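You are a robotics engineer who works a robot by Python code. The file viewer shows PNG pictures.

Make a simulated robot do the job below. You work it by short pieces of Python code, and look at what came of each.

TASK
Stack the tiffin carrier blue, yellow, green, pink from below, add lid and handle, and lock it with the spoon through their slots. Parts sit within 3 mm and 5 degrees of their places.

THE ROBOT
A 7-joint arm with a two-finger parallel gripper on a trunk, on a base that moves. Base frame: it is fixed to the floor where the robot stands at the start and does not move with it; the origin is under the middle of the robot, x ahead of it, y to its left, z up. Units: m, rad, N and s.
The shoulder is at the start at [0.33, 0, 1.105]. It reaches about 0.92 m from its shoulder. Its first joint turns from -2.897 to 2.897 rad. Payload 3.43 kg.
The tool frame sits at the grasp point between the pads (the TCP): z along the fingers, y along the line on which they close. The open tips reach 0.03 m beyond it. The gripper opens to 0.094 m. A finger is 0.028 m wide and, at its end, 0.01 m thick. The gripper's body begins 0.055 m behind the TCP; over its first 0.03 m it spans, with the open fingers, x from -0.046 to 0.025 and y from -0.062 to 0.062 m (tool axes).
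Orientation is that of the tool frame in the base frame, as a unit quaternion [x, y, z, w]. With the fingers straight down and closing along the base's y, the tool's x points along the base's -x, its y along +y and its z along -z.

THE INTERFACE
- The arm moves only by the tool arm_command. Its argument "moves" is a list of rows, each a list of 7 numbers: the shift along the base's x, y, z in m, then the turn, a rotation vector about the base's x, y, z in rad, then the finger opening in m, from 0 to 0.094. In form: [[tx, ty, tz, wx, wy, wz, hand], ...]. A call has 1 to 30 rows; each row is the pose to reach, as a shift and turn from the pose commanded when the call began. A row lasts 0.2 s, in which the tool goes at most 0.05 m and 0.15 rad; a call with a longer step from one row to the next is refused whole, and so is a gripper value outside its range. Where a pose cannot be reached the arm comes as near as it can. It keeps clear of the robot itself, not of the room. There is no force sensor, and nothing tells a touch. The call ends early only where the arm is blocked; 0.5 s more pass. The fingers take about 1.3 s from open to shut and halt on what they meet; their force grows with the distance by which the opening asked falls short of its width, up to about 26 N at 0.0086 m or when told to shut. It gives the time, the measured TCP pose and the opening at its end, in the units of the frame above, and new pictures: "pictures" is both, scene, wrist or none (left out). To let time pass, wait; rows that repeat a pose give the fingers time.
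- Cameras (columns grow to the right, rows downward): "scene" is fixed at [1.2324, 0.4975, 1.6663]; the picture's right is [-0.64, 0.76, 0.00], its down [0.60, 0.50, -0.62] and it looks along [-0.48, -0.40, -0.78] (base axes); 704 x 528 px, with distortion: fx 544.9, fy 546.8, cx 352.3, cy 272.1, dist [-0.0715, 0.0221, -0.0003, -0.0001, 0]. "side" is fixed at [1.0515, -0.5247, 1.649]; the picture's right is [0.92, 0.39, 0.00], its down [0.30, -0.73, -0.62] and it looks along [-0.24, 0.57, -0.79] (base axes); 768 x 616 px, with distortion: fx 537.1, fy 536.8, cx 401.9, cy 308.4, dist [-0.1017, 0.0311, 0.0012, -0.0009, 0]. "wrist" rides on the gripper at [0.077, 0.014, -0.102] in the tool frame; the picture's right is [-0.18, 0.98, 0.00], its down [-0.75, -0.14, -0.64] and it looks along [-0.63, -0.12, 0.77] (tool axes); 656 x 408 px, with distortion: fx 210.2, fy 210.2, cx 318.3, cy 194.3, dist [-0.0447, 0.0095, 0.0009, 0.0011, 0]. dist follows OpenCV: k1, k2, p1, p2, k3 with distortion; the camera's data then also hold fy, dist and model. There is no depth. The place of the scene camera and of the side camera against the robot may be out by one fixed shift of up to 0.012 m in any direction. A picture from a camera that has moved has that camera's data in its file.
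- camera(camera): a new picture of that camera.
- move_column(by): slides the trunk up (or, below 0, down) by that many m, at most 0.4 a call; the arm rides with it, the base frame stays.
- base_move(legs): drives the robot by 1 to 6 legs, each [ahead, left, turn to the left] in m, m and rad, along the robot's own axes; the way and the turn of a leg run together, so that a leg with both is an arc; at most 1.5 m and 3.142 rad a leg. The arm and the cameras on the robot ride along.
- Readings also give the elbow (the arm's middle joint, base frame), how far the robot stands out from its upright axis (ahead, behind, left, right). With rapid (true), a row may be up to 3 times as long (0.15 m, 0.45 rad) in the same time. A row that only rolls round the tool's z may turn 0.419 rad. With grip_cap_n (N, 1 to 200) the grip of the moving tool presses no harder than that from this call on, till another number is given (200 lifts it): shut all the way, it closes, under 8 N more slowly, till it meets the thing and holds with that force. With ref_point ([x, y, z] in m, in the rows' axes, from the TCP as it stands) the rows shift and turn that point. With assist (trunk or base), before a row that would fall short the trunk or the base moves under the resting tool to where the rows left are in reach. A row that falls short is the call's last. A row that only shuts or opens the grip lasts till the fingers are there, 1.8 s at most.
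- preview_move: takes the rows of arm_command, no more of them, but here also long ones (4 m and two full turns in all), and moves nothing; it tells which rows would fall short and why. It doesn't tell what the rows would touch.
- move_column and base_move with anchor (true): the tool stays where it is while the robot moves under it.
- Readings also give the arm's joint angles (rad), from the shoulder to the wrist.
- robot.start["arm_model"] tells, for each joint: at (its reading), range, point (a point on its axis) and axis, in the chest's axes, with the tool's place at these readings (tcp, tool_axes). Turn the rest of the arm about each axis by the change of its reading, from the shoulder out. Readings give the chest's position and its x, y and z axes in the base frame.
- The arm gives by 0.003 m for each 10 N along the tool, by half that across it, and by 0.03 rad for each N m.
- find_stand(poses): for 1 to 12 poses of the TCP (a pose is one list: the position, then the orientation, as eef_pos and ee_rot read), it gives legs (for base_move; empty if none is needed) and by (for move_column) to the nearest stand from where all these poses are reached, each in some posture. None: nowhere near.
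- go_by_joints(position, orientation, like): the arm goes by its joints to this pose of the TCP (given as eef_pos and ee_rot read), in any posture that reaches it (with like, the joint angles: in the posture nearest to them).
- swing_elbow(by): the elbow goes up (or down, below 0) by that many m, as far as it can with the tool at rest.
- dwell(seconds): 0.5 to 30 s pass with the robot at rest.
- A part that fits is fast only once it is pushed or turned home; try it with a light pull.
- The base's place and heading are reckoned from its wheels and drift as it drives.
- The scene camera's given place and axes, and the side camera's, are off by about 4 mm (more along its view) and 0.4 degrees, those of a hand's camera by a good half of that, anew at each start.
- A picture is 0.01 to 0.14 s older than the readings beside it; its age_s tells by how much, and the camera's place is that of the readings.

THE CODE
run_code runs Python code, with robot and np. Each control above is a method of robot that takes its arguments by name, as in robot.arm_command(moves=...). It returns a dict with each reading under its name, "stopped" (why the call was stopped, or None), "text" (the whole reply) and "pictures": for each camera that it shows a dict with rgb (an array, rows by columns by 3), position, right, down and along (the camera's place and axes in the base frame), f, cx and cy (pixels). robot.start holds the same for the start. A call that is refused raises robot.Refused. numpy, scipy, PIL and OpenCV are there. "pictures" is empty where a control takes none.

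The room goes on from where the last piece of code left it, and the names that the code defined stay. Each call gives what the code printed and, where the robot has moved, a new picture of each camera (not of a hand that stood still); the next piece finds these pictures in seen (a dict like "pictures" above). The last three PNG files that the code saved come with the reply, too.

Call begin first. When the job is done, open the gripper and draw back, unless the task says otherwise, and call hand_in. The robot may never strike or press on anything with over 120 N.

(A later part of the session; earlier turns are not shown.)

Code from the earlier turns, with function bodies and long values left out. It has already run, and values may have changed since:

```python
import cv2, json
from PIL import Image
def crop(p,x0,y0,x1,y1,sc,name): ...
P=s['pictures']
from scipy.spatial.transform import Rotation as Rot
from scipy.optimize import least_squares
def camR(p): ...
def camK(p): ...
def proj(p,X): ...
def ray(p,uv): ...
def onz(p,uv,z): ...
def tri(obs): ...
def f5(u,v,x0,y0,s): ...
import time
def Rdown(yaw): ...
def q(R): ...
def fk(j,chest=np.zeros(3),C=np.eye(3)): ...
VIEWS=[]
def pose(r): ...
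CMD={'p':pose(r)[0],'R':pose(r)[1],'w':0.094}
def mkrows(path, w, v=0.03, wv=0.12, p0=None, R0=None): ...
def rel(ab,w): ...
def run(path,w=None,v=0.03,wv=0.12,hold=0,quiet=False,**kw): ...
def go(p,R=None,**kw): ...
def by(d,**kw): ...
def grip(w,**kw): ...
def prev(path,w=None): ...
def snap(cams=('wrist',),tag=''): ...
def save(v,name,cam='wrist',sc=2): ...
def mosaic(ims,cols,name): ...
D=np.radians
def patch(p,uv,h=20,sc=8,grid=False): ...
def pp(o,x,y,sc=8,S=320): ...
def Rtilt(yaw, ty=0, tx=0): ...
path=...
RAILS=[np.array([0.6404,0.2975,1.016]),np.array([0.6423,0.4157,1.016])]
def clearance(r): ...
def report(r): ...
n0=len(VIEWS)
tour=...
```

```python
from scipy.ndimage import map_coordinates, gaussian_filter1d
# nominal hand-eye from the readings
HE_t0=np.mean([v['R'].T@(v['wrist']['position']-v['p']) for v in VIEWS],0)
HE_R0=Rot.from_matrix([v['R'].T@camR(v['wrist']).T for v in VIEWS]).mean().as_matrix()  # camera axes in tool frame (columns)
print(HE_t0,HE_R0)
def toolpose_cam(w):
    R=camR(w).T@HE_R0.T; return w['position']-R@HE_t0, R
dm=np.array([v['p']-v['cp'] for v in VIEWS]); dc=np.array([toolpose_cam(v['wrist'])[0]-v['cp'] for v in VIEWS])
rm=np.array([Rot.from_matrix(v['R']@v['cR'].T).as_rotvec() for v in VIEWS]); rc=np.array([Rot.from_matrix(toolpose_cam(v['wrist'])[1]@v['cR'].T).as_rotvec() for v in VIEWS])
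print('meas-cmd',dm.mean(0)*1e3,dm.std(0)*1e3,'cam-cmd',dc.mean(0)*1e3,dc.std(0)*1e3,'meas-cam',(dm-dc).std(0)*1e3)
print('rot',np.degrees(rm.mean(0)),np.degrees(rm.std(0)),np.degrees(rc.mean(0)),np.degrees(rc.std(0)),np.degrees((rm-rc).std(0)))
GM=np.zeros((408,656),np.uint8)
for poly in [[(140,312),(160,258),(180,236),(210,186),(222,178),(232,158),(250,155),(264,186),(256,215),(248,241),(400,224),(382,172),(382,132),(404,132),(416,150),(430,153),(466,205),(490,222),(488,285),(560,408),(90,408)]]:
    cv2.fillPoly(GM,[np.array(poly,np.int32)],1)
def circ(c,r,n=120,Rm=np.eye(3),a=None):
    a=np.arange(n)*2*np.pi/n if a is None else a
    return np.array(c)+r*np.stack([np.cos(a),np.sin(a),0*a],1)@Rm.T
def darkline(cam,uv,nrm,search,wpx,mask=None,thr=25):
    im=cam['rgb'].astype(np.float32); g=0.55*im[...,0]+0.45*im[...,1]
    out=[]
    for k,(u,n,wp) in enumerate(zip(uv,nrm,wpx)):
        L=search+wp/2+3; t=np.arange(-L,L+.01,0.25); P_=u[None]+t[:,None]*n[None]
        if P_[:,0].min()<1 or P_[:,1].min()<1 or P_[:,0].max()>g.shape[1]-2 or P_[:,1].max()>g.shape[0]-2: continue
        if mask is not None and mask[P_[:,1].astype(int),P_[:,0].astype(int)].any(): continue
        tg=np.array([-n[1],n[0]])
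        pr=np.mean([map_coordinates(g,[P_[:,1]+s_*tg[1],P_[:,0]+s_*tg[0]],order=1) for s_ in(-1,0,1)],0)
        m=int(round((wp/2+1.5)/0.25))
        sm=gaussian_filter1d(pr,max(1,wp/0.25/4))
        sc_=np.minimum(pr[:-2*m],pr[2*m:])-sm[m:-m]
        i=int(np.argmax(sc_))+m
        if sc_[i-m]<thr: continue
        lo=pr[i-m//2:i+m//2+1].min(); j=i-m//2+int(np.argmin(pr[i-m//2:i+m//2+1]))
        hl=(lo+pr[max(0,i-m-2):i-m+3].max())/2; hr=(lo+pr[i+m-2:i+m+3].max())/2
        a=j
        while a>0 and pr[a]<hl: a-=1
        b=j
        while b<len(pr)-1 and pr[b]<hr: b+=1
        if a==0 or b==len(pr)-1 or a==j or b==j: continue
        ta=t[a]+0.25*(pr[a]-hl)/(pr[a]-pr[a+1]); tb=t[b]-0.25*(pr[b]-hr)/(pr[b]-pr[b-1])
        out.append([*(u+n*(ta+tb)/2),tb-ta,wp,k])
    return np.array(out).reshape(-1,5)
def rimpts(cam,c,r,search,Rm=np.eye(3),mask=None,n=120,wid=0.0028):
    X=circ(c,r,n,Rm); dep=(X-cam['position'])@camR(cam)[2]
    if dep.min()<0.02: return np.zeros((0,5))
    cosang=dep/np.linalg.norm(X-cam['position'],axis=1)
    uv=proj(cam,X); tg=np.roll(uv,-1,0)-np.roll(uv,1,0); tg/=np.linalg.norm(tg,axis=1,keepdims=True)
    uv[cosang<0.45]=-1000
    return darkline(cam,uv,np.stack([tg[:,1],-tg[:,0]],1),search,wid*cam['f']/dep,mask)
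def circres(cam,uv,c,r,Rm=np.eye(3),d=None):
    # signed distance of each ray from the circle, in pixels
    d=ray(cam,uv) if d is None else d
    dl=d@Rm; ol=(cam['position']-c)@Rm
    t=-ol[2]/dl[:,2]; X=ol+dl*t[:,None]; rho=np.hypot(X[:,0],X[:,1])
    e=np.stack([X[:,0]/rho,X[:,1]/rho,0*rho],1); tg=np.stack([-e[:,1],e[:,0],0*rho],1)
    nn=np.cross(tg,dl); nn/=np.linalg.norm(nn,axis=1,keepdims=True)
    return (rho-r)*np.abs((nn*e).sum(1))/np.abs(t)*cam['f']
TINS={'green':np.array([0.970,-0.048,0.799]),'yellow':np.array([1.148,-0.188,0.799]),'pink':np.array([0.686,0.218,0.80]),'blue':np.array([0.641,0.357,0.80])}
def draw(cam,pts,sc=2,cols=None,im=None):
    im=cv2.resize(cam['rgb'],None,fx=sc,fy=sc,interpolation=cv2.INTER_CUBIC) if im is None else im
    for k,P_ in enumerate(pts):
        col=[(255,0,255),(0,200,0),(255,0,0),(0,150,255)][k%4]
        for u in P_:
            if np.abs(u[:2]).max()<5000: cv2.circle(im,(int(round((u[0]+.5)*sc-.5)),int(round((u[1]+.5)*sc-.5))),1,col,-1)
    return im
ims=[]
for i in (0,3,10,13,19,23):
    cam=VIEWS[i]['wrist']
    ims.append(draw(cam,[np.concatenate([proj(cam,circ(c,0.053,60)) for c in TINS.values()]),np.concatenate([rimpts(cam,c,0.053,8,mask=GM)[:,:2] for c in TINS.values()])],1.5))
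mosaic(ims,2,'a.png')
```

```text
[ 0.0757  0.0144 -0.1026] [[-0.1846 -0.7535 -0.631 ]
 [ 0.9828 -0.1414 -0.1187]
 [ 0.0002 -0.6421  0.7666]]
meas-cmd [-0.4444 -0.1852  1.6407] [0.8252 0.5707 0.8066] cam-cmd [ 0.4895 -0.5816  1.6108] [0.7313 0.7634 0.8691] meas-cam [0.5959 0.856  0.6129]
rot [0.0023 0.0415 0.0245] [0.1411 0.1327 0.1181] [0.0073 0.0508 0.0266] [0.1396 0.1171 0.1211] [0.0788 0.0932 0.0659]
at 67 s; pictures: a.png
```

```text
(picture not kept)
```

```python
A=np.concatenate([np.c_[v['R'],np.eye(3)] for v in VIEWS]); b=np.concatenate([v['wrist']['position']-v['p'] for v in VIEWS])
x=np.linalg.lstsq(A,b,rcond=None)[0]; print(x,(A@x-b).reshape(-1,3).std(0)*1e3)
print(np.round((b-A[:,:3]@np.array([0.077,0.014,-0.102])).reshape(-1,3)*1e3,1).T)
HE_t0=np.array([0.0768,0.0142,-0.1023])
OFF=np.array([0.0,-0.0004,0.0016])
def prior(v):
    pc,Rc=toolpose_cam(v['wrist'])
    p=(pc+v['p']+(v['cp']+OFF))/3
    R=Rot.from_matrix([Rc,v['cR']]).mean().as_matrix()
    return p,R
def mkcam(base,pos,Rc):
    c=dict(base); c['position']=pos; c['right'],c['down'],c['along']=Rc.T; return c
def wcam(v,he,dv=np.zeros(6)):
    p,R=v['pr'] if 'pr' in v else prior(v)
    R=Rot.from_rotvec(dv[3:]).as_matrix()@R; p=p+dv[:3]
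    return mkcam(v['wrist'],p+R@(HE_t0+he[:3]),R@Rot.from_rotvec(he[3:]).as_matrix()@HE_R0)
for v in VIEWS: v['pr']=prior(v)
NV=len(VIEWS); names=list(TINS)
def unpack(x):
    return x[:6],{n:np.array([x[6+2*i],x[7+2*i],x[14+i]]) for i,n in enumerate(names)},x[18],x[19:].reshape(-1,6)
x=np.r_[np.zeros(6),np.concatenate([TINS[n][:2] for n in names]),[0.799]*4,0.052,np.zeros(6*NV)]
from scipy.sparse import lil_matrix
def runba(x,search,fs):
    he,T,rr,dv=unpack(x); OBS=[]
    for i,v in enumerate(VIEWS[:NV]):
        cam=wcam(v,he,dv[i])
        for n in names:
            pts=rimpts(cam,T[n],rr,search,mask=GM,n=72)
            if len(pts)>=20: OBS.append((i,n,ray(cam,pts[:,:2])@camR(cam).T,pts))
    def res(x):
        he,T,rr,dv=unpack(x); cams=[wcam(VIEWS[i],he,dv[i]) for i in range(NV)]; Rs=[camR(c) for c in cams]
        o=[]
        for i,n,dc_,_ in OBS:
            e=circres(cams[i],None,T[n],rr,d=dc_@Rs[i]); o.append(np.sign(e)*fs*np.sqrt(np.log1p((e/fs)**2))/0.6)
        o.append((dv/np.array([5e-4]*3+[D(0.1)]*3)).ravel()); o.append(he/np.array([4e-3]*3+[D(0.5)]*3))
        return np.concatenate(o)
    m=len(res(x)); S=lil_matrix((m,len(x)),dtype=int); S[:,:19]=1; k=0
    for i,n,dc_,_ in OBS: S[k:k+len(dc_),19+6*i:25+6*i]=1; k+=len(dc_)
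    for j in range(6*NV): S[k+j,19+j]=1
    from scipy.optimize._numdiff import approx_derivative, group_columns
    g=group_columns(S)
    for it in range(15):
        J=approx_derivative(res,x,method='2-point',abs_step=1e-7,sparsity=(S,g)).toarray(); r_=res(x)
        dx=np.linalg.solve(J.T@J,-J.T@r_); a=1
        while (res(x+a*dx)**2).sum()>(r_**2).sum() and a>0.01: a/=2
        x=x+a*dx
        if np.abs(dx).max()<2e-6: break
    sig=np.sqrt(np.diag(np.linalg.inv(J.T@J)))
    he,T,rr,dv=unpack(x)
    print('he',he[:3]*1e3,np.degrees(he[3:]),'sig',sig[:3]*1e3,np.degrees(sig[3:6]),'\n',T,rr,'\n dv std',dv[:,:3].std(0)*1e3,np.degrees(dv[:,3:].std(0)),'med res',np.median(np.abs(r_[:k]))*0.6,len(OBS))
    return x,OBS
t0=time.time()
x,OBS=runba(x,9,2.0); x,OBS=runba(x,3,0.6); x,OBS=runba(x,2,0.4); print(time.time()-t0)
```

```text
[ 0.0765  0.0145 -0.1028  0.0013 -0.0006 -0.0003] [0.6077 0.6342 0.6296]
[[ 2.1  1.7  2.   1.3  1.5  2.1  1.   0.3  1.9  1.7  2.1  1.7  0.6  2.4  2.9  1.2  2.1  1.   1.1  2.   1.9  2.6  3.1  1.8  1.9  0.   2. ]
 [ 0.2  0.2  0.9 -1.2 -0.4  0.4 -0.7 -0.7  0.1  0.8 -1.2  0.8 -1.2 -0.6 -1.4 -1.7 -1.1 -2.  -1.2 -0.6 -0.9 -0.1  0.5  0.8 -0.1 -0.7 -0.4]
 [ 1.3  0.8 -0.9  0.2  0.4  1.2  0.4  0.5  1.   0.6 -0.5  0.2 -0.4  0.9  0.1  1.7 -0.6  0.7  1.   0.3  0.2 -0.2  1.   1.7  0.1  0.1  1.1]]
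he [1.3123 2.2076 0.5999] [ 0.225   0.2794 -0.1032] sig [0.2288 0.1945 0.596 ] [0.0361 0.0484 0.0429] 
 {'green': array([ 0.9734, -0.0518,  0.7958]), 'yellow': array([ 1.1525, -0.1922,  0.7957]), 'pink': array([0.6852, 0.2168, 0.7951]), 'blue': array([0.6393, 0.3572, 0.7943])} 0.054163023677942936 
 dv std [0.3113 0.2899 0.2338] [0.0358 0.0343 0.0502] med res 0.0923571035762918 51
he [1.4711 2.2376 0.5826] [ 0.2403  0.2418 -0.1134] sig [0.2283 0.1943 0.5959] [0.0359 0.0484 0.0426] 
 {'green': array([ 0.9734, -0.0518,  0.7958]), 'yellow': array([ 1.1524, -0.1922,  0.7959]), 'pink': array([0.6851, 0.2167, 0.7955]), 'blue': array([0.6395, 0.3572, 0.7953])} 0.05416557732617343 
 dv std [0.3175 0.2834 0.2105] [0.0332 0.0358 0.0484] med res 0.07424676280468742 52
he [1.4645 2.2249 0.5812] [ 0.2391  0.2427 -0.116 ] sig [0.23   0.1957 0.5974] [0.0362 0.0488 0.0429] 
 {'green': array([ 0.9734, -0.0518,  0.7958]), 'yellow': array([ 1.1524, -0.1922,  0.7959]), 'pink': array([0.685 , 0.2167, 0.7955]), 'blue': array([0.6395, 0.3572, 0.7954])} 0.05416154096714799 
 dv std [0.3133 0.2816 0.1991] [0.0328 0.0357 0.0475] med res 0.07297922768991968 52
8.929173231124878
at 67 s; pictures: none, as the robot has not moved
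```

```python
HE,TINS,RR,DV=unpack(x); XBA=x.copy()
for i,v in enumerate(VIEWS): v['c']=wcam(v,HE,DV[i])
off=np.mean([v['pr'][0]+DV[i][:3]-v['cp'] for i,v in enumerate(VIEWS)],0); print('off',off, np.std([v['pr'][0]+DV[i][:3]-v['cp'] for i,v in enumerate(VIEWS)],0))
offR=np.array([(Rot.from_rotvec(DV[i][3:])*Rot.from_matrix(v['pr'][1]@v['cR'].T)).as_rotvec() for i,v in enumerate(VIEWS)]); print(np.degrees(offR.mean(0)),np.degrees(offR.std(0)))
print('true-meas',np.mean([v['pr'][0]+DV[i][:3]-v['p'] for i,v in enumerate(VIEWS)],0),np.std([v['pr'][0]+DV[i][:3]-v['p'] for i,v in enumerate(VIEWS)],0))
CMD['p']=CMD['p']+off; OFF=np.zeros(3)
W=[v['c'] for v in VIEWS]
print('A',tri([(W[0],pp((237,103),225,88)),(W[1],pp((244,151),532,72)),(W[2],pp((255,171),775,62)),(W[3],pp((299,170),1022,97)),(W[4],pp((300,134),70,433)),(W[6],pp((290,66),917,522))]))
print('B',tri([(W[0],pp((361,81),190,738)),(W[6],pp((311,182),877,1118)),(W[7],pp((313,143),1194,1141)),(W[3],pp((269,38),985,745))]))
def ortho(cam,c,ex,ey,hx,hy,res=0.0001,grid=0.005,label=''):
    # picture of the plane through c; ex to the right, ey upward
    nx,ny=int(round(2*hx/res)),int(round(2*hy/res))
    a=(np.arange(nx)-nx/2)*res; b=-(np.arange(ny)-ny/2)*res
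    X=np.array(c)[None,None]+a[None,:,None]*np.array(ex)+b[:,None,None]*np.array(ey)
    uv=proj(cam,X.reshape(-1,3)).reshape(ny,nx,2).astype(np.float32)
    im=cv2.remap(cam['rgb'],uv[...,0],uv[...,1],cv2.INTER_CUBIC)
    if grid:
        for i in np.arange(-int(hx/grid),int(hx/grid)+1):
            for j in np.arange(-int(hy/grid),int(hy/grid)+1):
                u,v_=int(round(nx/2+i*grid/res)),int(round(ny/2-j*grid/res))
                cv2.drawMarker(im,(u,v_),(255,0,0) if (i==0 or j==0) else (0,160,255),cv2.MARKER_CROSS,9 if i==j==0 else 4,1)
    cv2.putText(im,label,(2,14),cv2.FONT_HERSHEY_SIMPLEX,0.5,(255,0,255),1)
    return im
EX,EY,EZ=np.eye(3)
ims=[]
for i in (10,11,12,13,14,15,16,21,23,24):
    ims.append(ortho(W[i],TINS['green']+[-0.062,0,-0.002],EX,EY,0.018,0.02,label=str(i)))
mosaic(ims,5,'a.png')
ims=[]
for i in (10,12,13,15,16,17,21,22,24,25):
    ims.append(ortho(W[i],TINS['green']+[0.062,0,-0.002],EX,EY,0.018,0.02,label=str(i)))
mosaic(ims,5,'b.png')
```

```text
off [ 0.0002 -0.0004  0.0017] [0.0006 0.0005 0.0005]
[-0.0048  0.0214  0.0141] [0.0879 0.0777 0.0862]
true-meas [ 0.0007 -0.0002  0.    ] [0.0005 0.0004 0.0004]
A (array([0.6397, 0.2968, 1.0084]), [array([-2.1, -2.1]), array([-1.1, -0.6]), array([0.3, 0.7]), array([ 0.7, -0.2]), array([ 0.1, -0.9]), array([-1.4,  3.1])])
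B (array([0.6408, 0.4178, 1.0092]), [array([ 0.6, -3.1]), array([-1.,  1.]), array([0.1, 0.1]), array([2.3, 1.9])])
at 67 s; pictures: a.png, b.png
```

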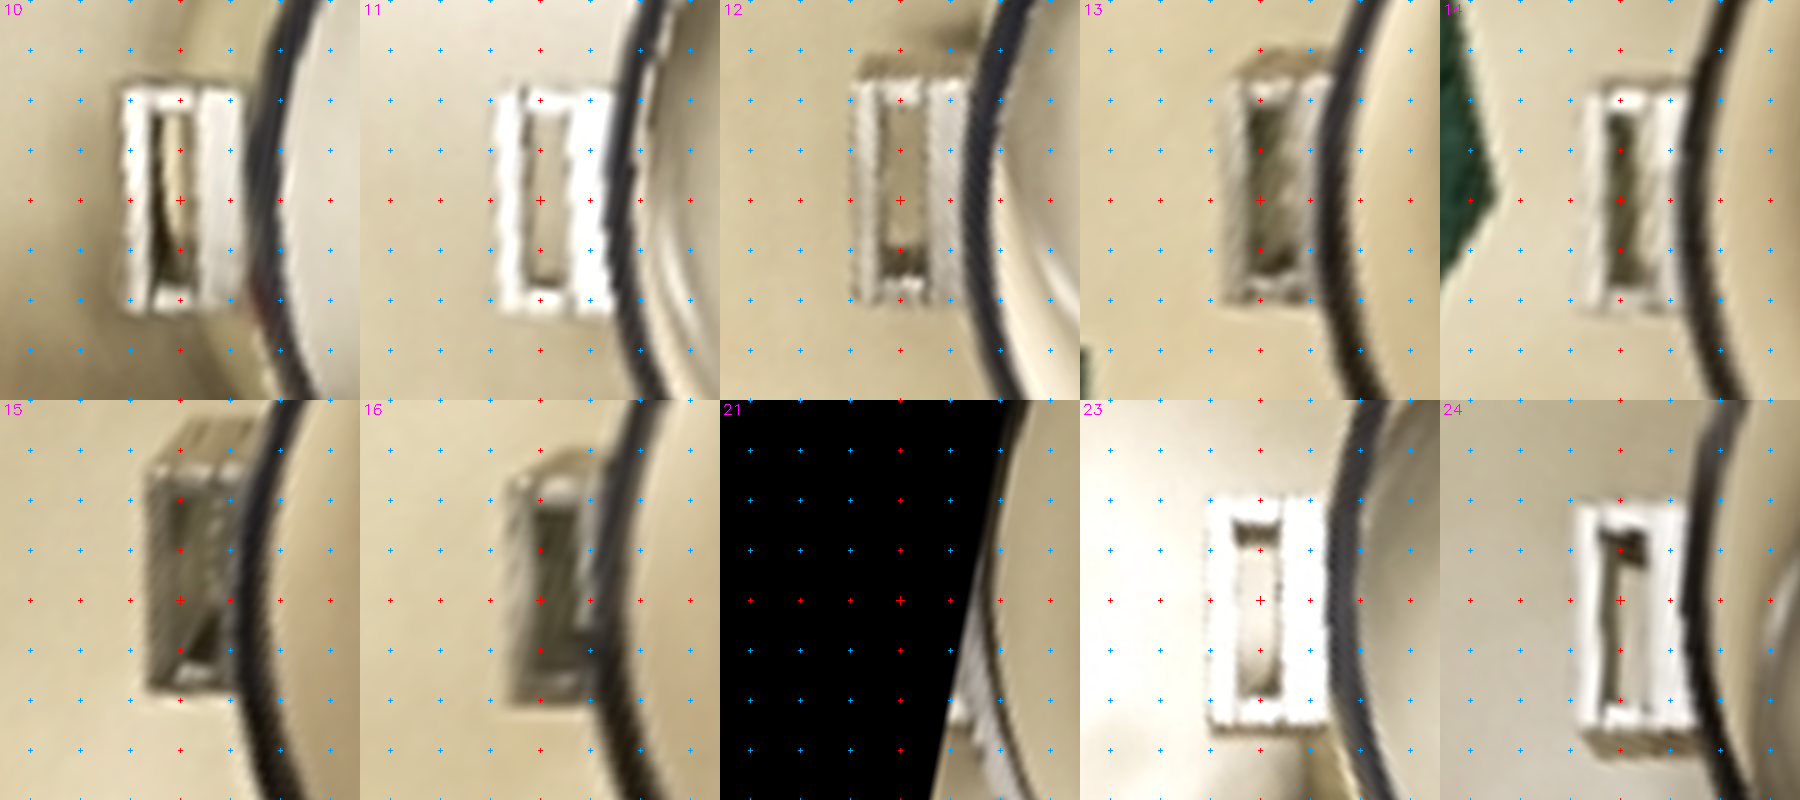

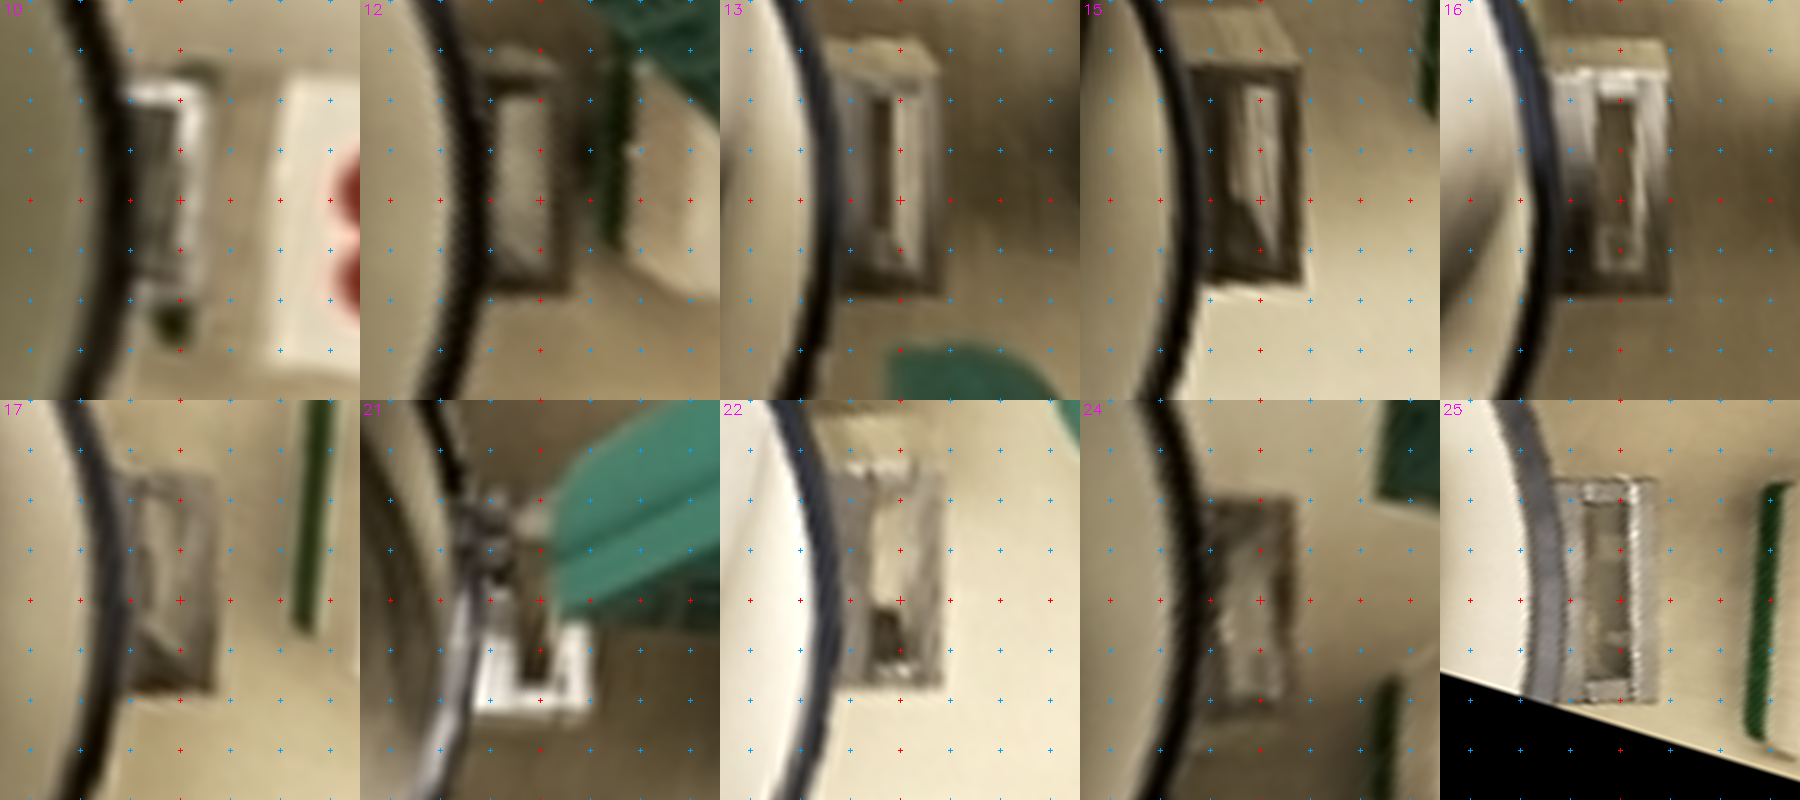

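```python
def earview(cam,c,ang,dz=-0.006,Rm=np.eye(3),label='',r=0.0615,hx=0.012,hy=0.016,res=0.0001):
    er=Rm@np.array([np.cos(ang),np.sin(ang),0]); et=Rm@np.array([-np.sin(ang),np.cos(ang),0])
    im=ortho(cam,c+r*er+dz*Rm[:,2],er,et,hx,hy,res=res,grid=0,label=label)
    h,w=im.shape[:2]
    for (a,b) in [(0.00225,0.00875)]:
        cv2.rectangle(im,(int(w/2-a/res),int(h/2-b/res)),(int(w/2+a/res),int(h/2+b/res)),(255,0,0),1)
    return im
ims=[earview(W[i],TINS['green'],D(180.3),label=str(i)) for i in (10,11,12,14,15,23,24)]+[earview(W[i],TINS['green'],D(0.3),label=str(i)) for i in (10,13,15,16,21,22,25)]
mosaic(ims,7,'a.png')
ims=[ortho(W[i],TINS['yellow']+[0,0,-0.006],EX,EY,0.075,0.075,res=0.0003,grid=0.01,label=str(i)) for i in (18,19,20,23)]
mosaic(ims,2,'b.png')
ims=[ortho(W[i],[0.6397,0.2968,1.0],EX,EZ,0.015,0.025,label='A%d'%i) for i in (0,1,2,3,4,6)]+[ortho(W[i],[0.6408,0.4178,1.0],EX,EZ,0.015,0.025,label='B%d'%i) for i in (0,2,3,6,7)]
mosaic(ims,6,'c.png')
```

```text
at 67 s; pictures: a.png, b.png, c.png
```

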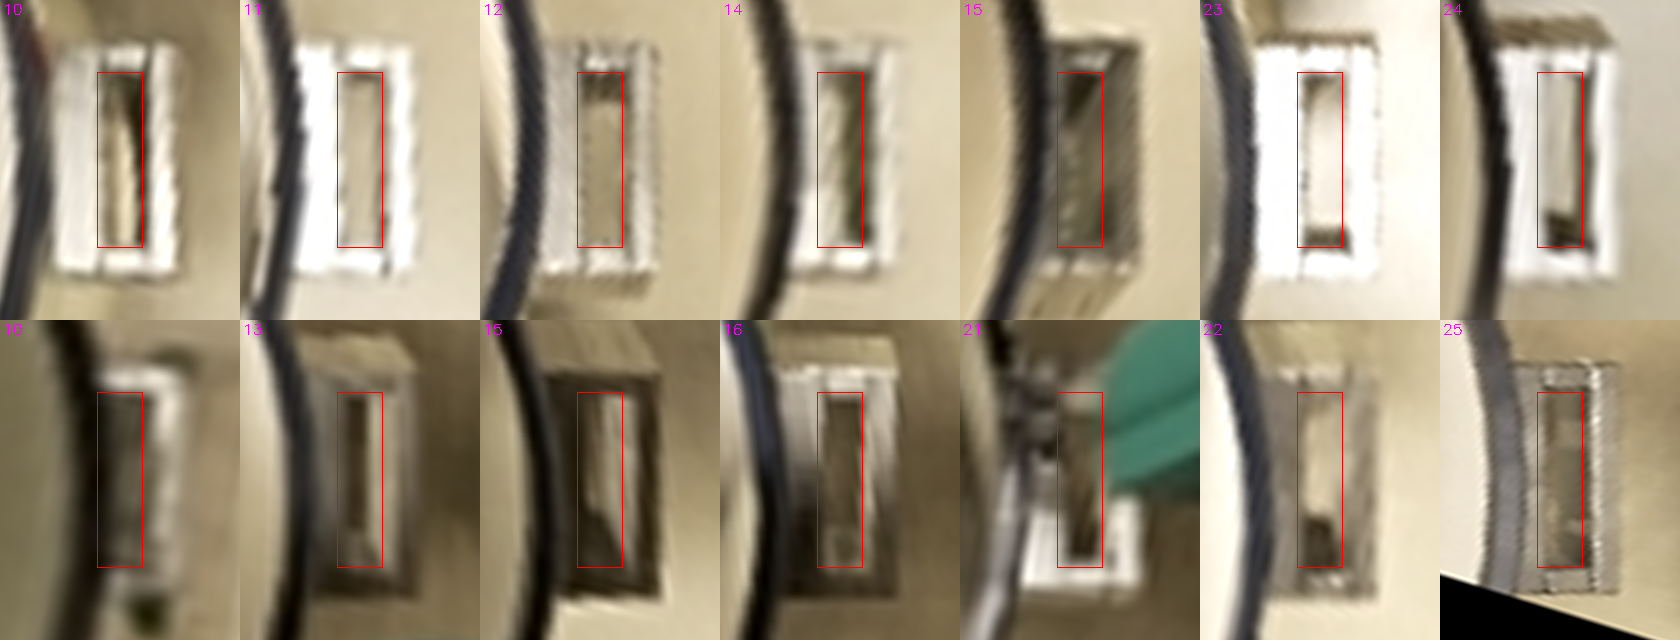

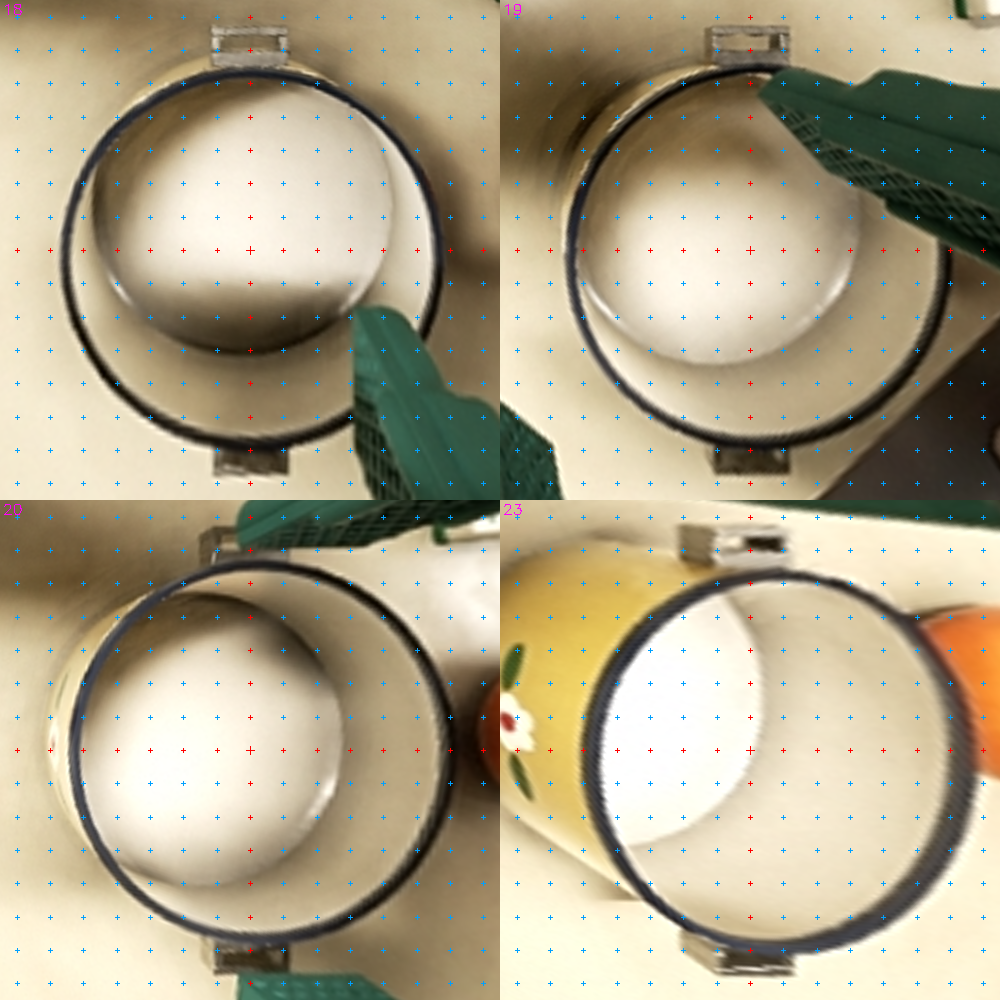

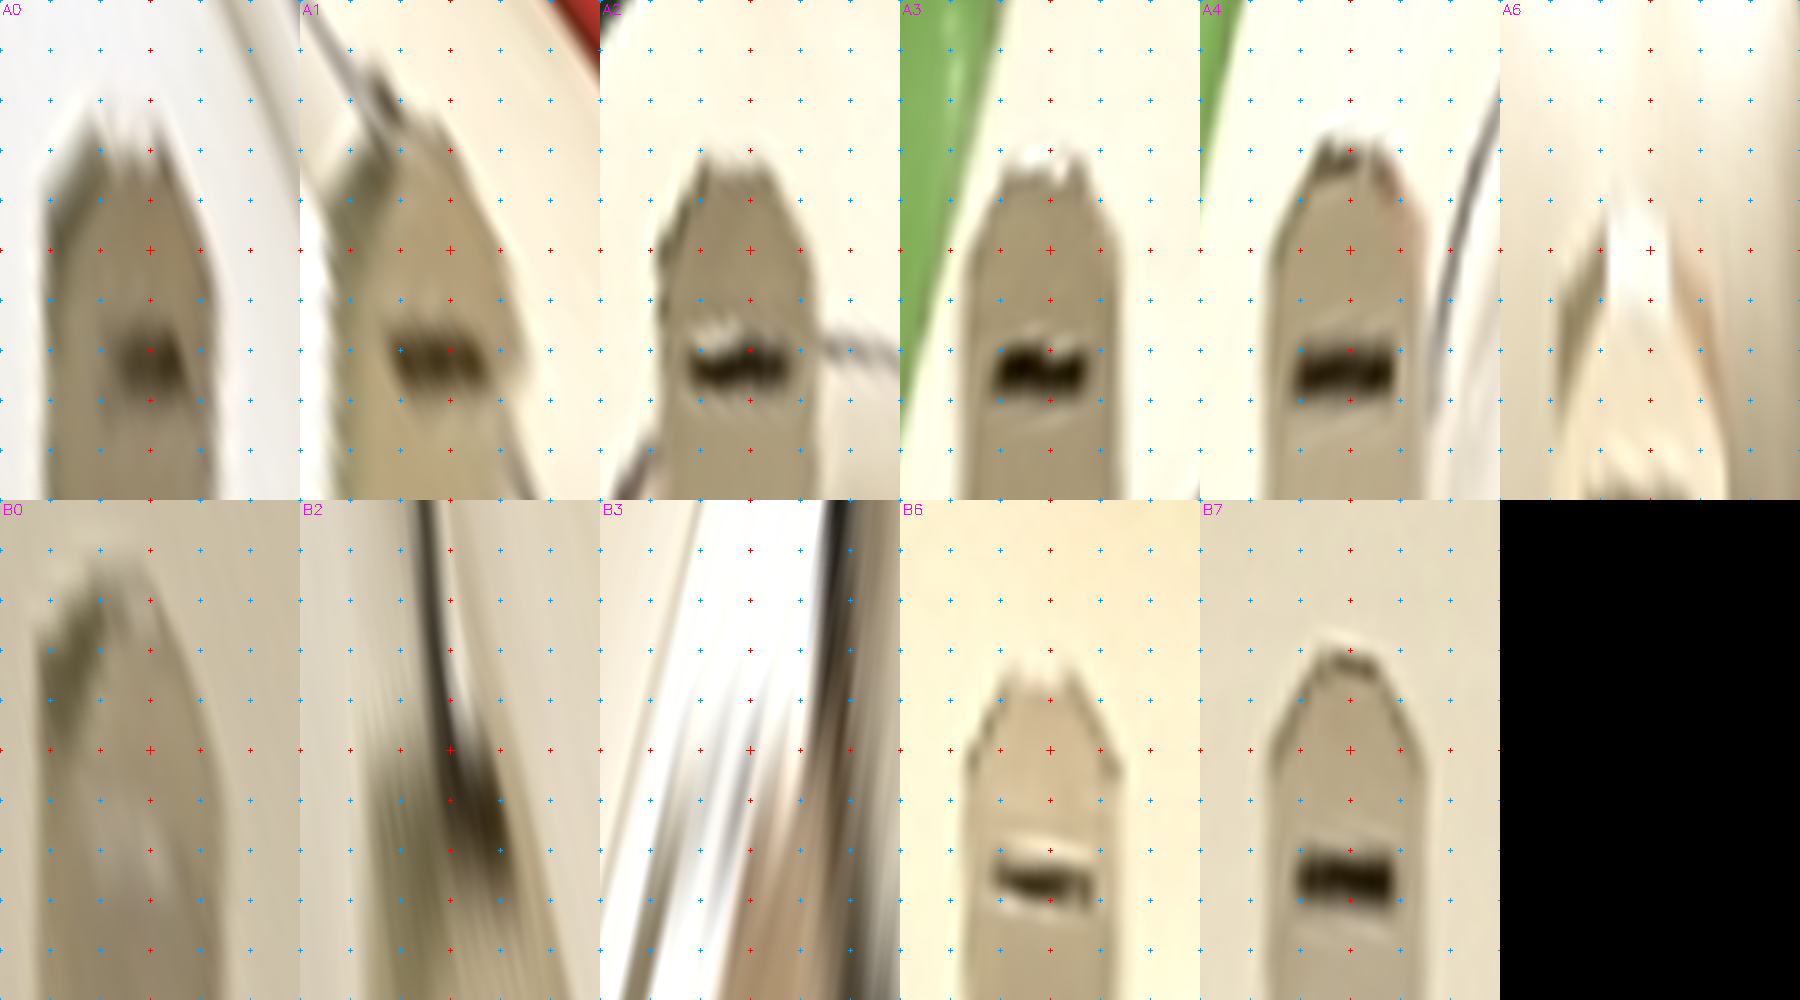

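```python
EARR=0.062; EARZ=-0.0056
toolcam=mkcam(VIEWS[0]['wrist'],HE_t0+HE[:3],Rot.from_rotvec(HE[3:]).as_matrix()@HE_R0)
print(toolcam['position'])
im=None; pts=[]
for sy in (1,-1):
    c=np.array([0,sy*0.0542,0.005])
    pts.append(proj(toolcam,circ(c,RR,90))); 
    pts.append(proj(toolcam,np.concatenate([c+[sx*EARR,0,0.0056]+np.array([[a,b,0] for a in(-.00225,.00225) for b in (-.009,.009)]) for sx in (1,-1)])))
toolcam['rgb']=VIEWS[10]['wrist']['rgb']
Image.fromarray(draw(toolcam,pts,2)).save('a.png')
FIX={}
TIPS=[np.array([0.6392,0.2952,1.007]),np.array([0.6396,0.4192,1.007])]
tipuv={'scene':[f5(585,57,370,230,5),f5(928,254,370,230,5)],'side':[f5(318,277,320,100,6),f5(467,90,320,100,6)]}
def fcam(base,d): return mkcam(base,base['position']+d[:3],Rot.from_rotvec(d[3:]).as_matrix()@camR(base).T)
for cn in ('scene','side'):
    base=dict(P[cn]); base['rgb']=np.mean([P[cn]['rgb']]+[VIEWS[i][cn]['rgb'] for i in (1,2,3,4,5)],0).astype(np.uint8)
    d=np.array([-0.008,0.005,-0.006,0,0,0])
    for search in (6,2,2):
        cam=fcam(base,d); ob={n:rimpts(cam,TINS[n],RR,search,n=72)[:,:2] for n in names}
        def res(d):
            cam=fcam(base,d)
            return np.concatenate([circres(cam,ob[n],TINS[n],RR)/0.5 for n in names]+[(proj(cam,TIPS)-tipuv[cn]).ravel()/0.7,d[:3]/0.015,d[3:]/D(0.5)])
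        o=least_squares(res,d,loss='cauchy',x_scale=1e-3); d=o.x
    FIX[cn]=d; print(cn,d[:3]*1e3,np.degrees(d[3:]),np.median(np.abs(o.fun))*0.5,o.fun[-10:-6]*0.7,[len(ob[n]) for n in names])
def fx(v,cn): return fcam(v[cn],FIX[cn])
sc,sd=fx(P,'scene'),fx(P,'side')
print('table corner',tri([(sc,(261,176)),(sd,(189,474))]))
print('knob',tri([(sc,f5(181,182,140,230,5)),(sd,f5(396,730,290,310,4))]))
print('spoon tip',tri([(sc,f5(643,624,140,230,5)),(sd,f5(660,228,290,310,4))]))
```

```text
[ 0.0783  0.0164 -0.1017]
scene [ 1.118  12.606  -2.1726] [-0.3384  0.2577 -0.2439] 0.09834093883271249 [-0.9409  0.679  -0.8374 -0.1207] [65, 72, 65, 71]
side [-4.5878  3.6366 -5.399 ] [-0.0539 -0.2313  0.3311] 0.0901301935980004 [ 0.1014  0.3482 -0.0004  0.3258] [59, 56, 56, 61]
table corner (array([ 0.5701, -0.353 ,  0.7363]), [array([-0.6,  0.6]), array([-0.9, -0.8])])
knob (array([ 0.912 , -0.2527,  0.7734]), [array([-0.2,  0.2]), array([-0.3, -0.2])])
spoon tip (array([0.9257, 0.0371, 0.7416]), [array([-0.2,  0.2]), array([-0.2, -0.1])])
at 67 s; pictures: a.png
```

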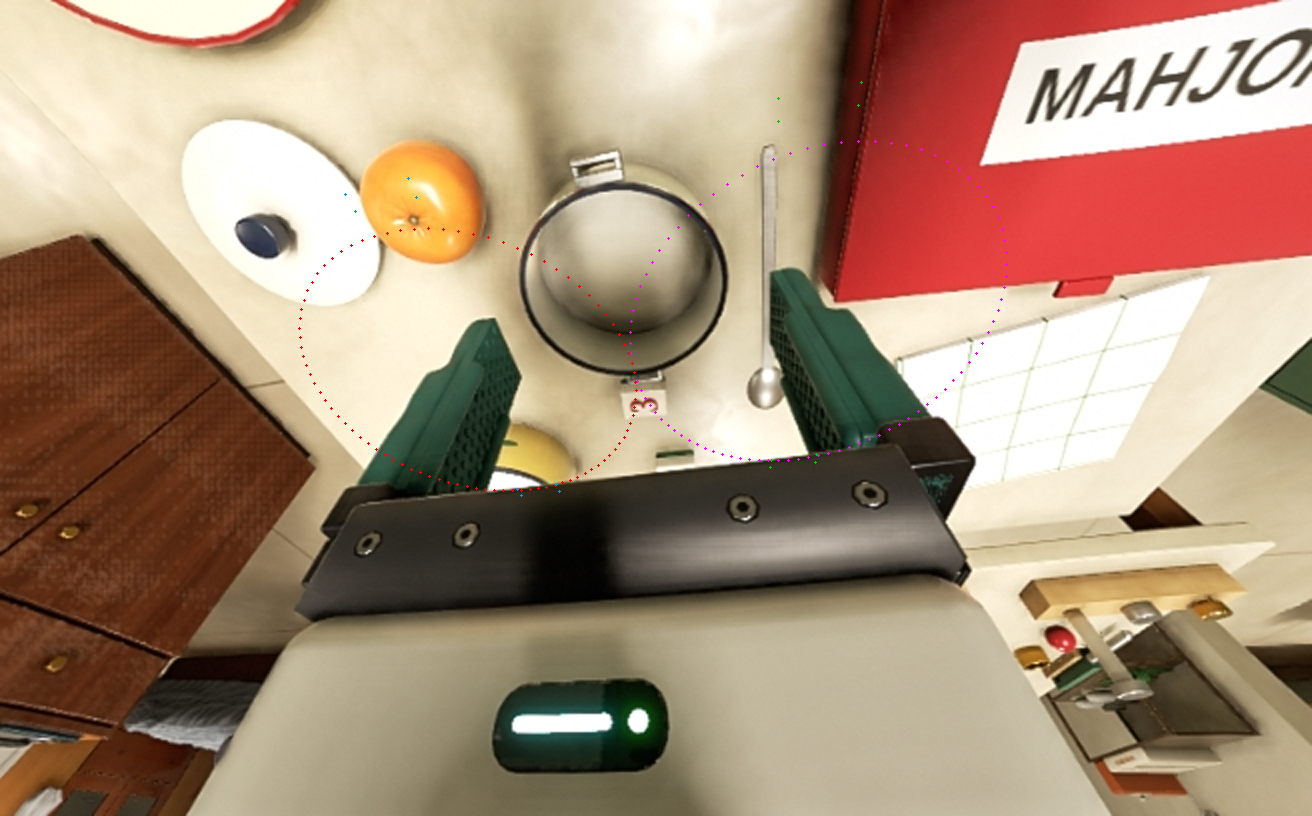

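```python
def look(cams=('wrist','scene','side'),tag=''):
    v=snap(cams,tag); v['pr']=prior(v); v['c']=wcam(v,HE)
    for cn in cams:
        if cn!='wrist': v[cn+'c']=fx(v,cn)
    v['tc']=mkcam(v['wrist'],toolcam['position'],camR(toolcam).T)
    return v
def fitrim(cam,c,search=4,mask=GM,Rm=np.eye(3),freez=False,tilt=False,it=3,verbose=True):
    c=np.array(c,float); p=np.zeros(5)
    def un(p): return c+p[:3]*[1,1,1 if freez else 0], (Rot.from_rotvec(Rm@[p[3],p[4],0]).as_matrix()@Rm if tilt else Rm)
    for k in range(it):
        cc,R_=un(p); pts=rimpts(cam,cc,RR,search if k==0 else 2,Rm=R_,mask=mask); d=ray(cam,pts[:,:2])
        def res(p):
            cc,R_=un(p); return np.r_[circres(cam,None,cc,RR,R_,d=d)/0.3,p*1e-2]
        o=least_squares(res,p,loss='cauchy',x_scale=1e-3); p=o.x
    cc,R_=un(p)
    if verbose: print('rim',cc,'normal',R_[:,2],'n',len(pts),'med px %.2f'%(np.median(np.abs(o.fun))*0.3))
    return cc,R_,pts
EARA={'green':D(0.3),'yellow':D(90.2)}
run([([1.0,-0.2,0.88],Rtilt(135)),([1.0992,-0.1922,0.86],Rtilt(90))],w=0.03)
v=look()
fitrim(v['c'],TINS['yellow'],mask=None)
mosaic([earview(c_,TINS['yellow'],EARA['yellow'],EARZ,r=EARR) for c_ in (W[18],W[19],W[23],v['c'])]+[earview(c_,TINS['yellow'],EARA['yellow']+np.pi,EARZ,r=EARR) for c_ in (W[18],W[20],W[23],v['c'])],4,'a.png')
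```

```text
t 70.6 tcp [ 1.0988 -0.1921  0.8596] err [-0.4  0.1 -0.4] [ 0.16 -0.    0.  ] w 0.0301 elb [0.87 0.02 1.16] chz 1.3047 J [-0.57  1.2   1.73  1.18 -1.28 -1.29  0.89] clr 0.387 
rim [ 1.1529 -0.1921  0.7959] normal [0. 0. 1.] n 106 med px 0.31
at 71 s; pictures: scene, wrist, side, a.png
```

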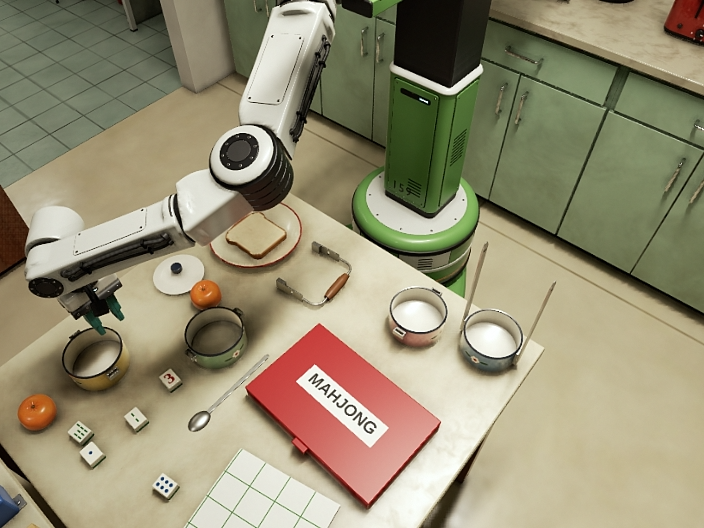

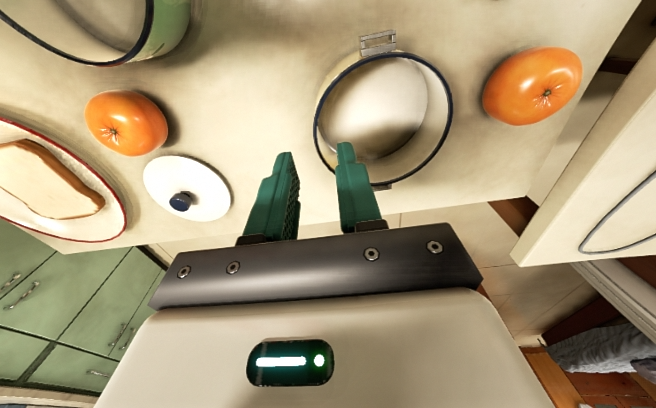

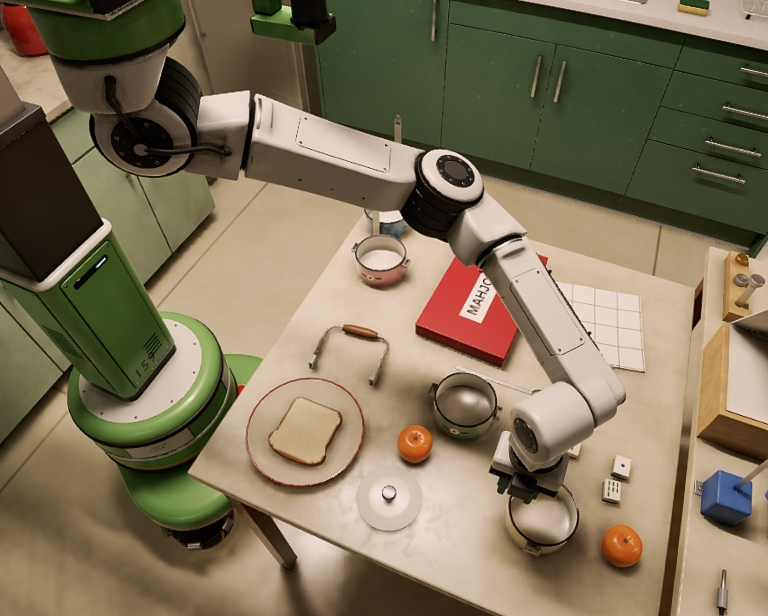

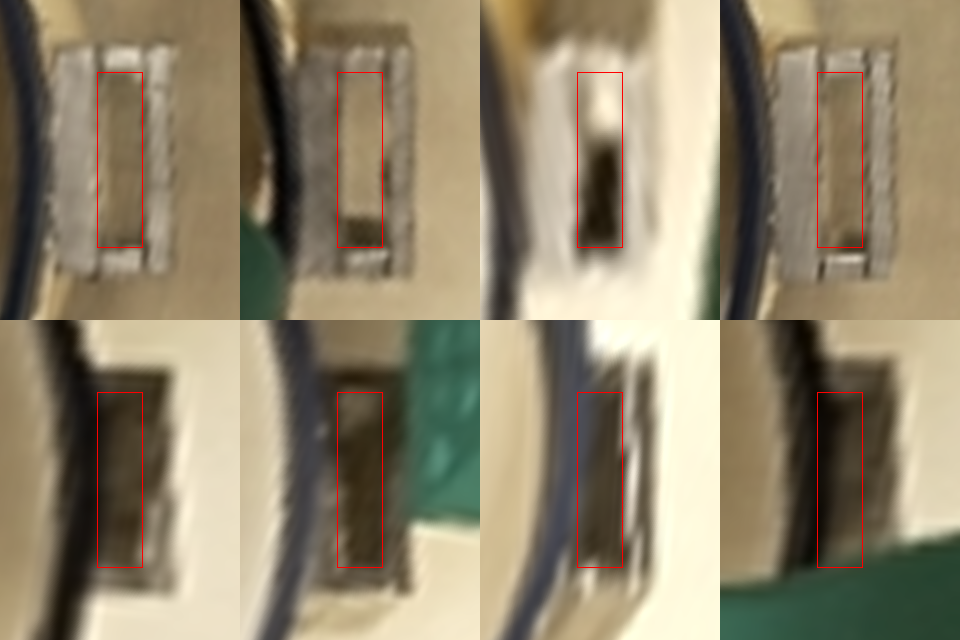

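```python
go([1.0994,-0.1922,0.800],Rtilt(90.2),v=0.015)
grip(0.012); v=look(('wrist',))
GM2=np.zeros((408,656),np.uint8)
for poly in [[(140,312),(160,250),(270,236),(288,180),(298,143),(338,140),(345,170),(366,228),(450,220),(488,285),(560,408),(90,408)]]: cv2.fillPoly(GM2,[np.array(poly,np.int32)],1)
fitrim(v['tc'],[0,0.053,0.0041],mask=GM2,freez=True,tilt=True,search=5)
grip(0.0,hold=3); v=look()
fitrim(v['tc'],[0,0.053,0.0041],mask=GM2,freez=True,tilt=True,search=5)
```

```text
t 72.8 tcp [ 1.0995 -0.1922  0.8011] err [0.1 0.  1.1] [ 0.24 -0.08 -0.2 ] w 0.0301 elb [0.87 0.01 1.14] chz 1.3027 J [-0.52  1.12  1.75  1.03 -1.25 -1.2   0.96] clr 0.387 
t 73.8 tcp [ 1.0999 -0.1922  0.8013] err [0.5 0.  1.3] [ 0.24 -0.08 -0.2 ] w 0.0118 elb [0.87 0.01 1.14] chz 1.3027 J [-0.52  1.12  1.75  1.03 -1.25 -1.2   0.96] clr 0.388 
rim [0.0001 0.0523 0.004 ] normal [0.0108 0.0014 0.9999] n 66 med px 0.06
t 75.2 tcp [ 1.0999 -0.1921  0.8009] err [0.5 0.1 0.9] [ 0.24  0.08 -0.2 ] w 0.0068 elb [0.87 0.01 1.14] chz 1.3027 J [-0.52  1.12  1.75  1.03 -1.25 -1.2   0.96] clr 0.388 
rim [-0.0002  0.0524  0.0033] normal [0.0121 0.0041 0.9999] n 66 med px 0.07
at 75 s; pictures: scene, wrist, side
```

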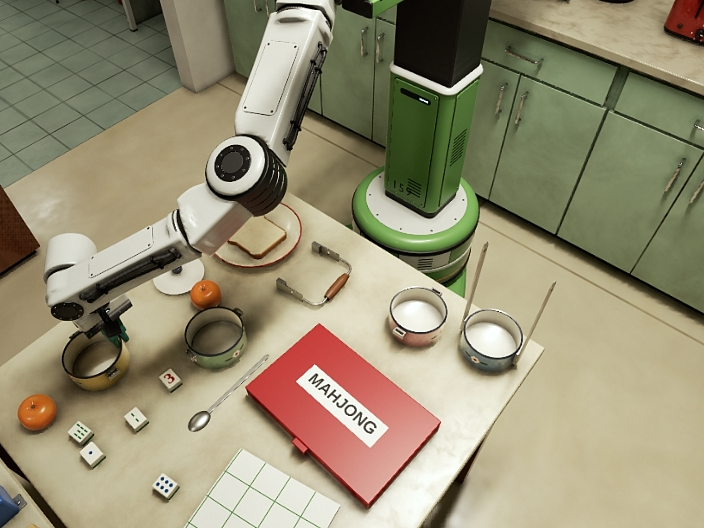

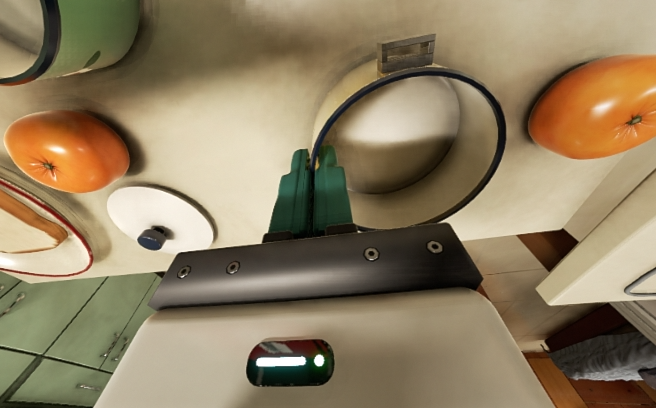

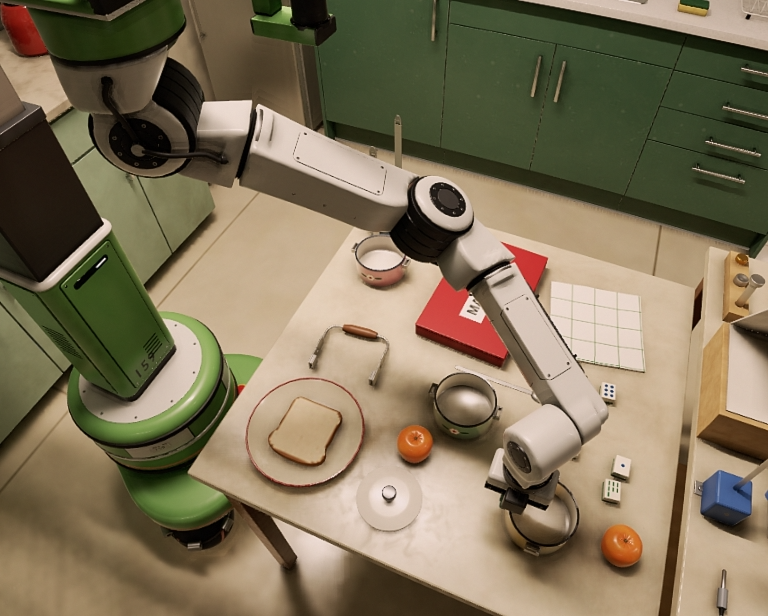

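```python
by([0,0,0.02],v=0.01); v=look(('wrist',)); fitrim(v['tc'],[0,0.053,0.0041],mask=GM2,freez=True,tilt=True,search=5)
by([0,0,0.10],v=0.02); v=look(); fitrim(v['tc'],[0,0.053,0.0041],mask=GM2,freez=True,tilt=True,search=5)
R90=Rtilt(90)
prev([([0.92,0.1,0.94],R90),([0.85,0.33,0.96],R90),([0.80,0.357,1.10],R90),([0.587,0.357,1.10],R90),([0.587,0.357,0.85],R90)])
```

```text
t 76.6 tcp [ 1.0988 -0.1909  0.8218] err [-0.6  1.3  1.8] [ 0.08  0.08 -0.04] w 0.0068 elb [0.87 0.01 1.14] chz 1.3027 J [-0.55  1.15  1.74  1.09 -1.25 -1.24  0.94] clr 0.385 
rim [0.     0.0526 0.0032] normal [ 0.0078 -0.0007  1.    ] n 66 med px 0.09
t 78.4 tcp [ 1.0984 -0.1925  0.92  ] err [-1.  -0.3  0. ] [ 0.24  0.08 -0.04] w 0.0068 elb [0.88 0.04 1.2 ] chz 1.303 J [-0.6   1.3   1.7   1.29 -1.34 -1.38  0.84] clr 0.391 
rim [-0.0001  0.0529  0.0036] normal [-0.0014 -0.0039  1.    ] n 60 med px 0.11
every row is in reach
at 78 s; pictures: scene, wrist, side
```

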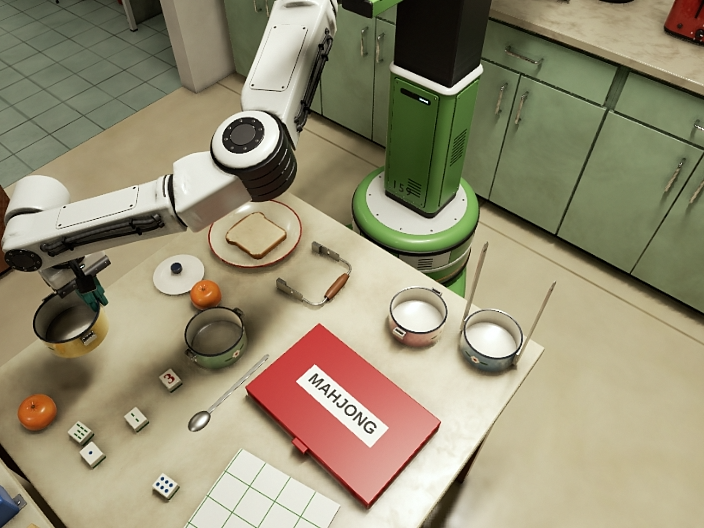

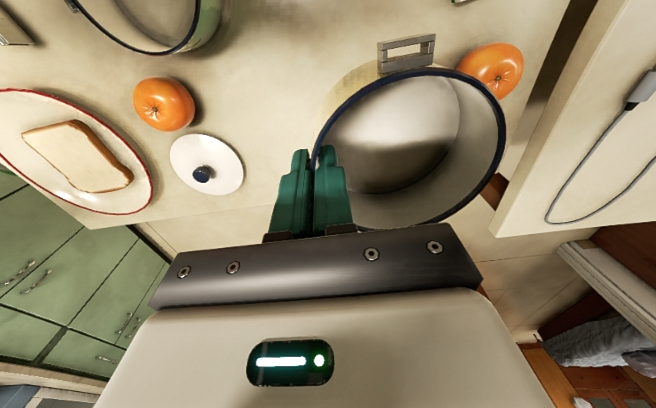

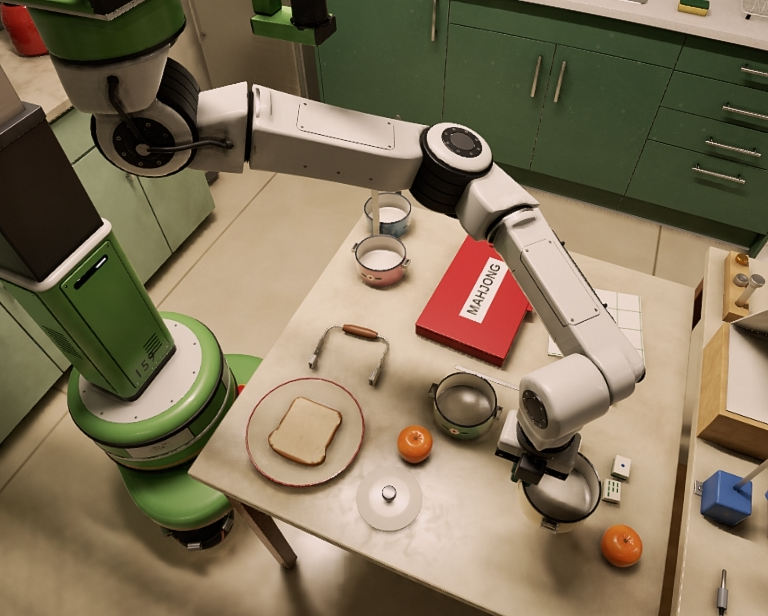

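```python
run([([0.94,0.08,0.95],R90)])
run([([0.85,0.33,0.99],R90)])
run([([0.80,0.357,1.10],R90)])
run([([0.5868,0.3572,1.10],R90)])
v=look(); fitrim(v['tc'],[0,0.053,0.0035],mask=GM2,freez=True,tilt=True,search=5)
```

```text
t 81.4 tcp [0.9393 0.0802 0.9492] err [-0.7  0.2 -0.8] [ 0.16 -0.    0.  ] w 0.0068 elb [0.65 0.22 1.24] chz 1.3027 J [-1.42  1.42  1.84  1.76 -1.36 -1.34  1.18] clr 0.228 
t 84.1 tcp [0.8508 0.33   0.9905] err [0.8 0.  0.5] [0.08 0.08 0.  ] w 0.0067 elb [0.54 0.24 1.27] chz 1.3061 J [-1.73  1.5   1.79  1.36 -1.54 -1.34  1.93] clr 0.222 
t 86.0 tcp [0.8007 0.3577 1.1007] err [0.7 0.7 0.7] [ 0.16 -0.    0.  ] w 0.0067 elb [0.49 0.24 1.33] chz 1.3165 J [-1.86  1.61  1.66  1.41 -1.63 -1.49  2.03] clr 0.303 
t 88.3 tcp [0.5862 0.3572 1.0989] err [-0.6  0.  -1.1] [ 0.16 -0.    0.  ] w 0.0067 elb [0.32 0.16 1.33] chz 1.3159 J [-2.37  1.62  1.65  1.64 -1.61 -1.49  2.3 ] clr 0.301 
rim [0.0001 0.0532 0.0046] normal [ 0.0025 -0.0029  1.    ] n 58 med px 0.11
at 88 s; pictures: scene, wrist, side
```

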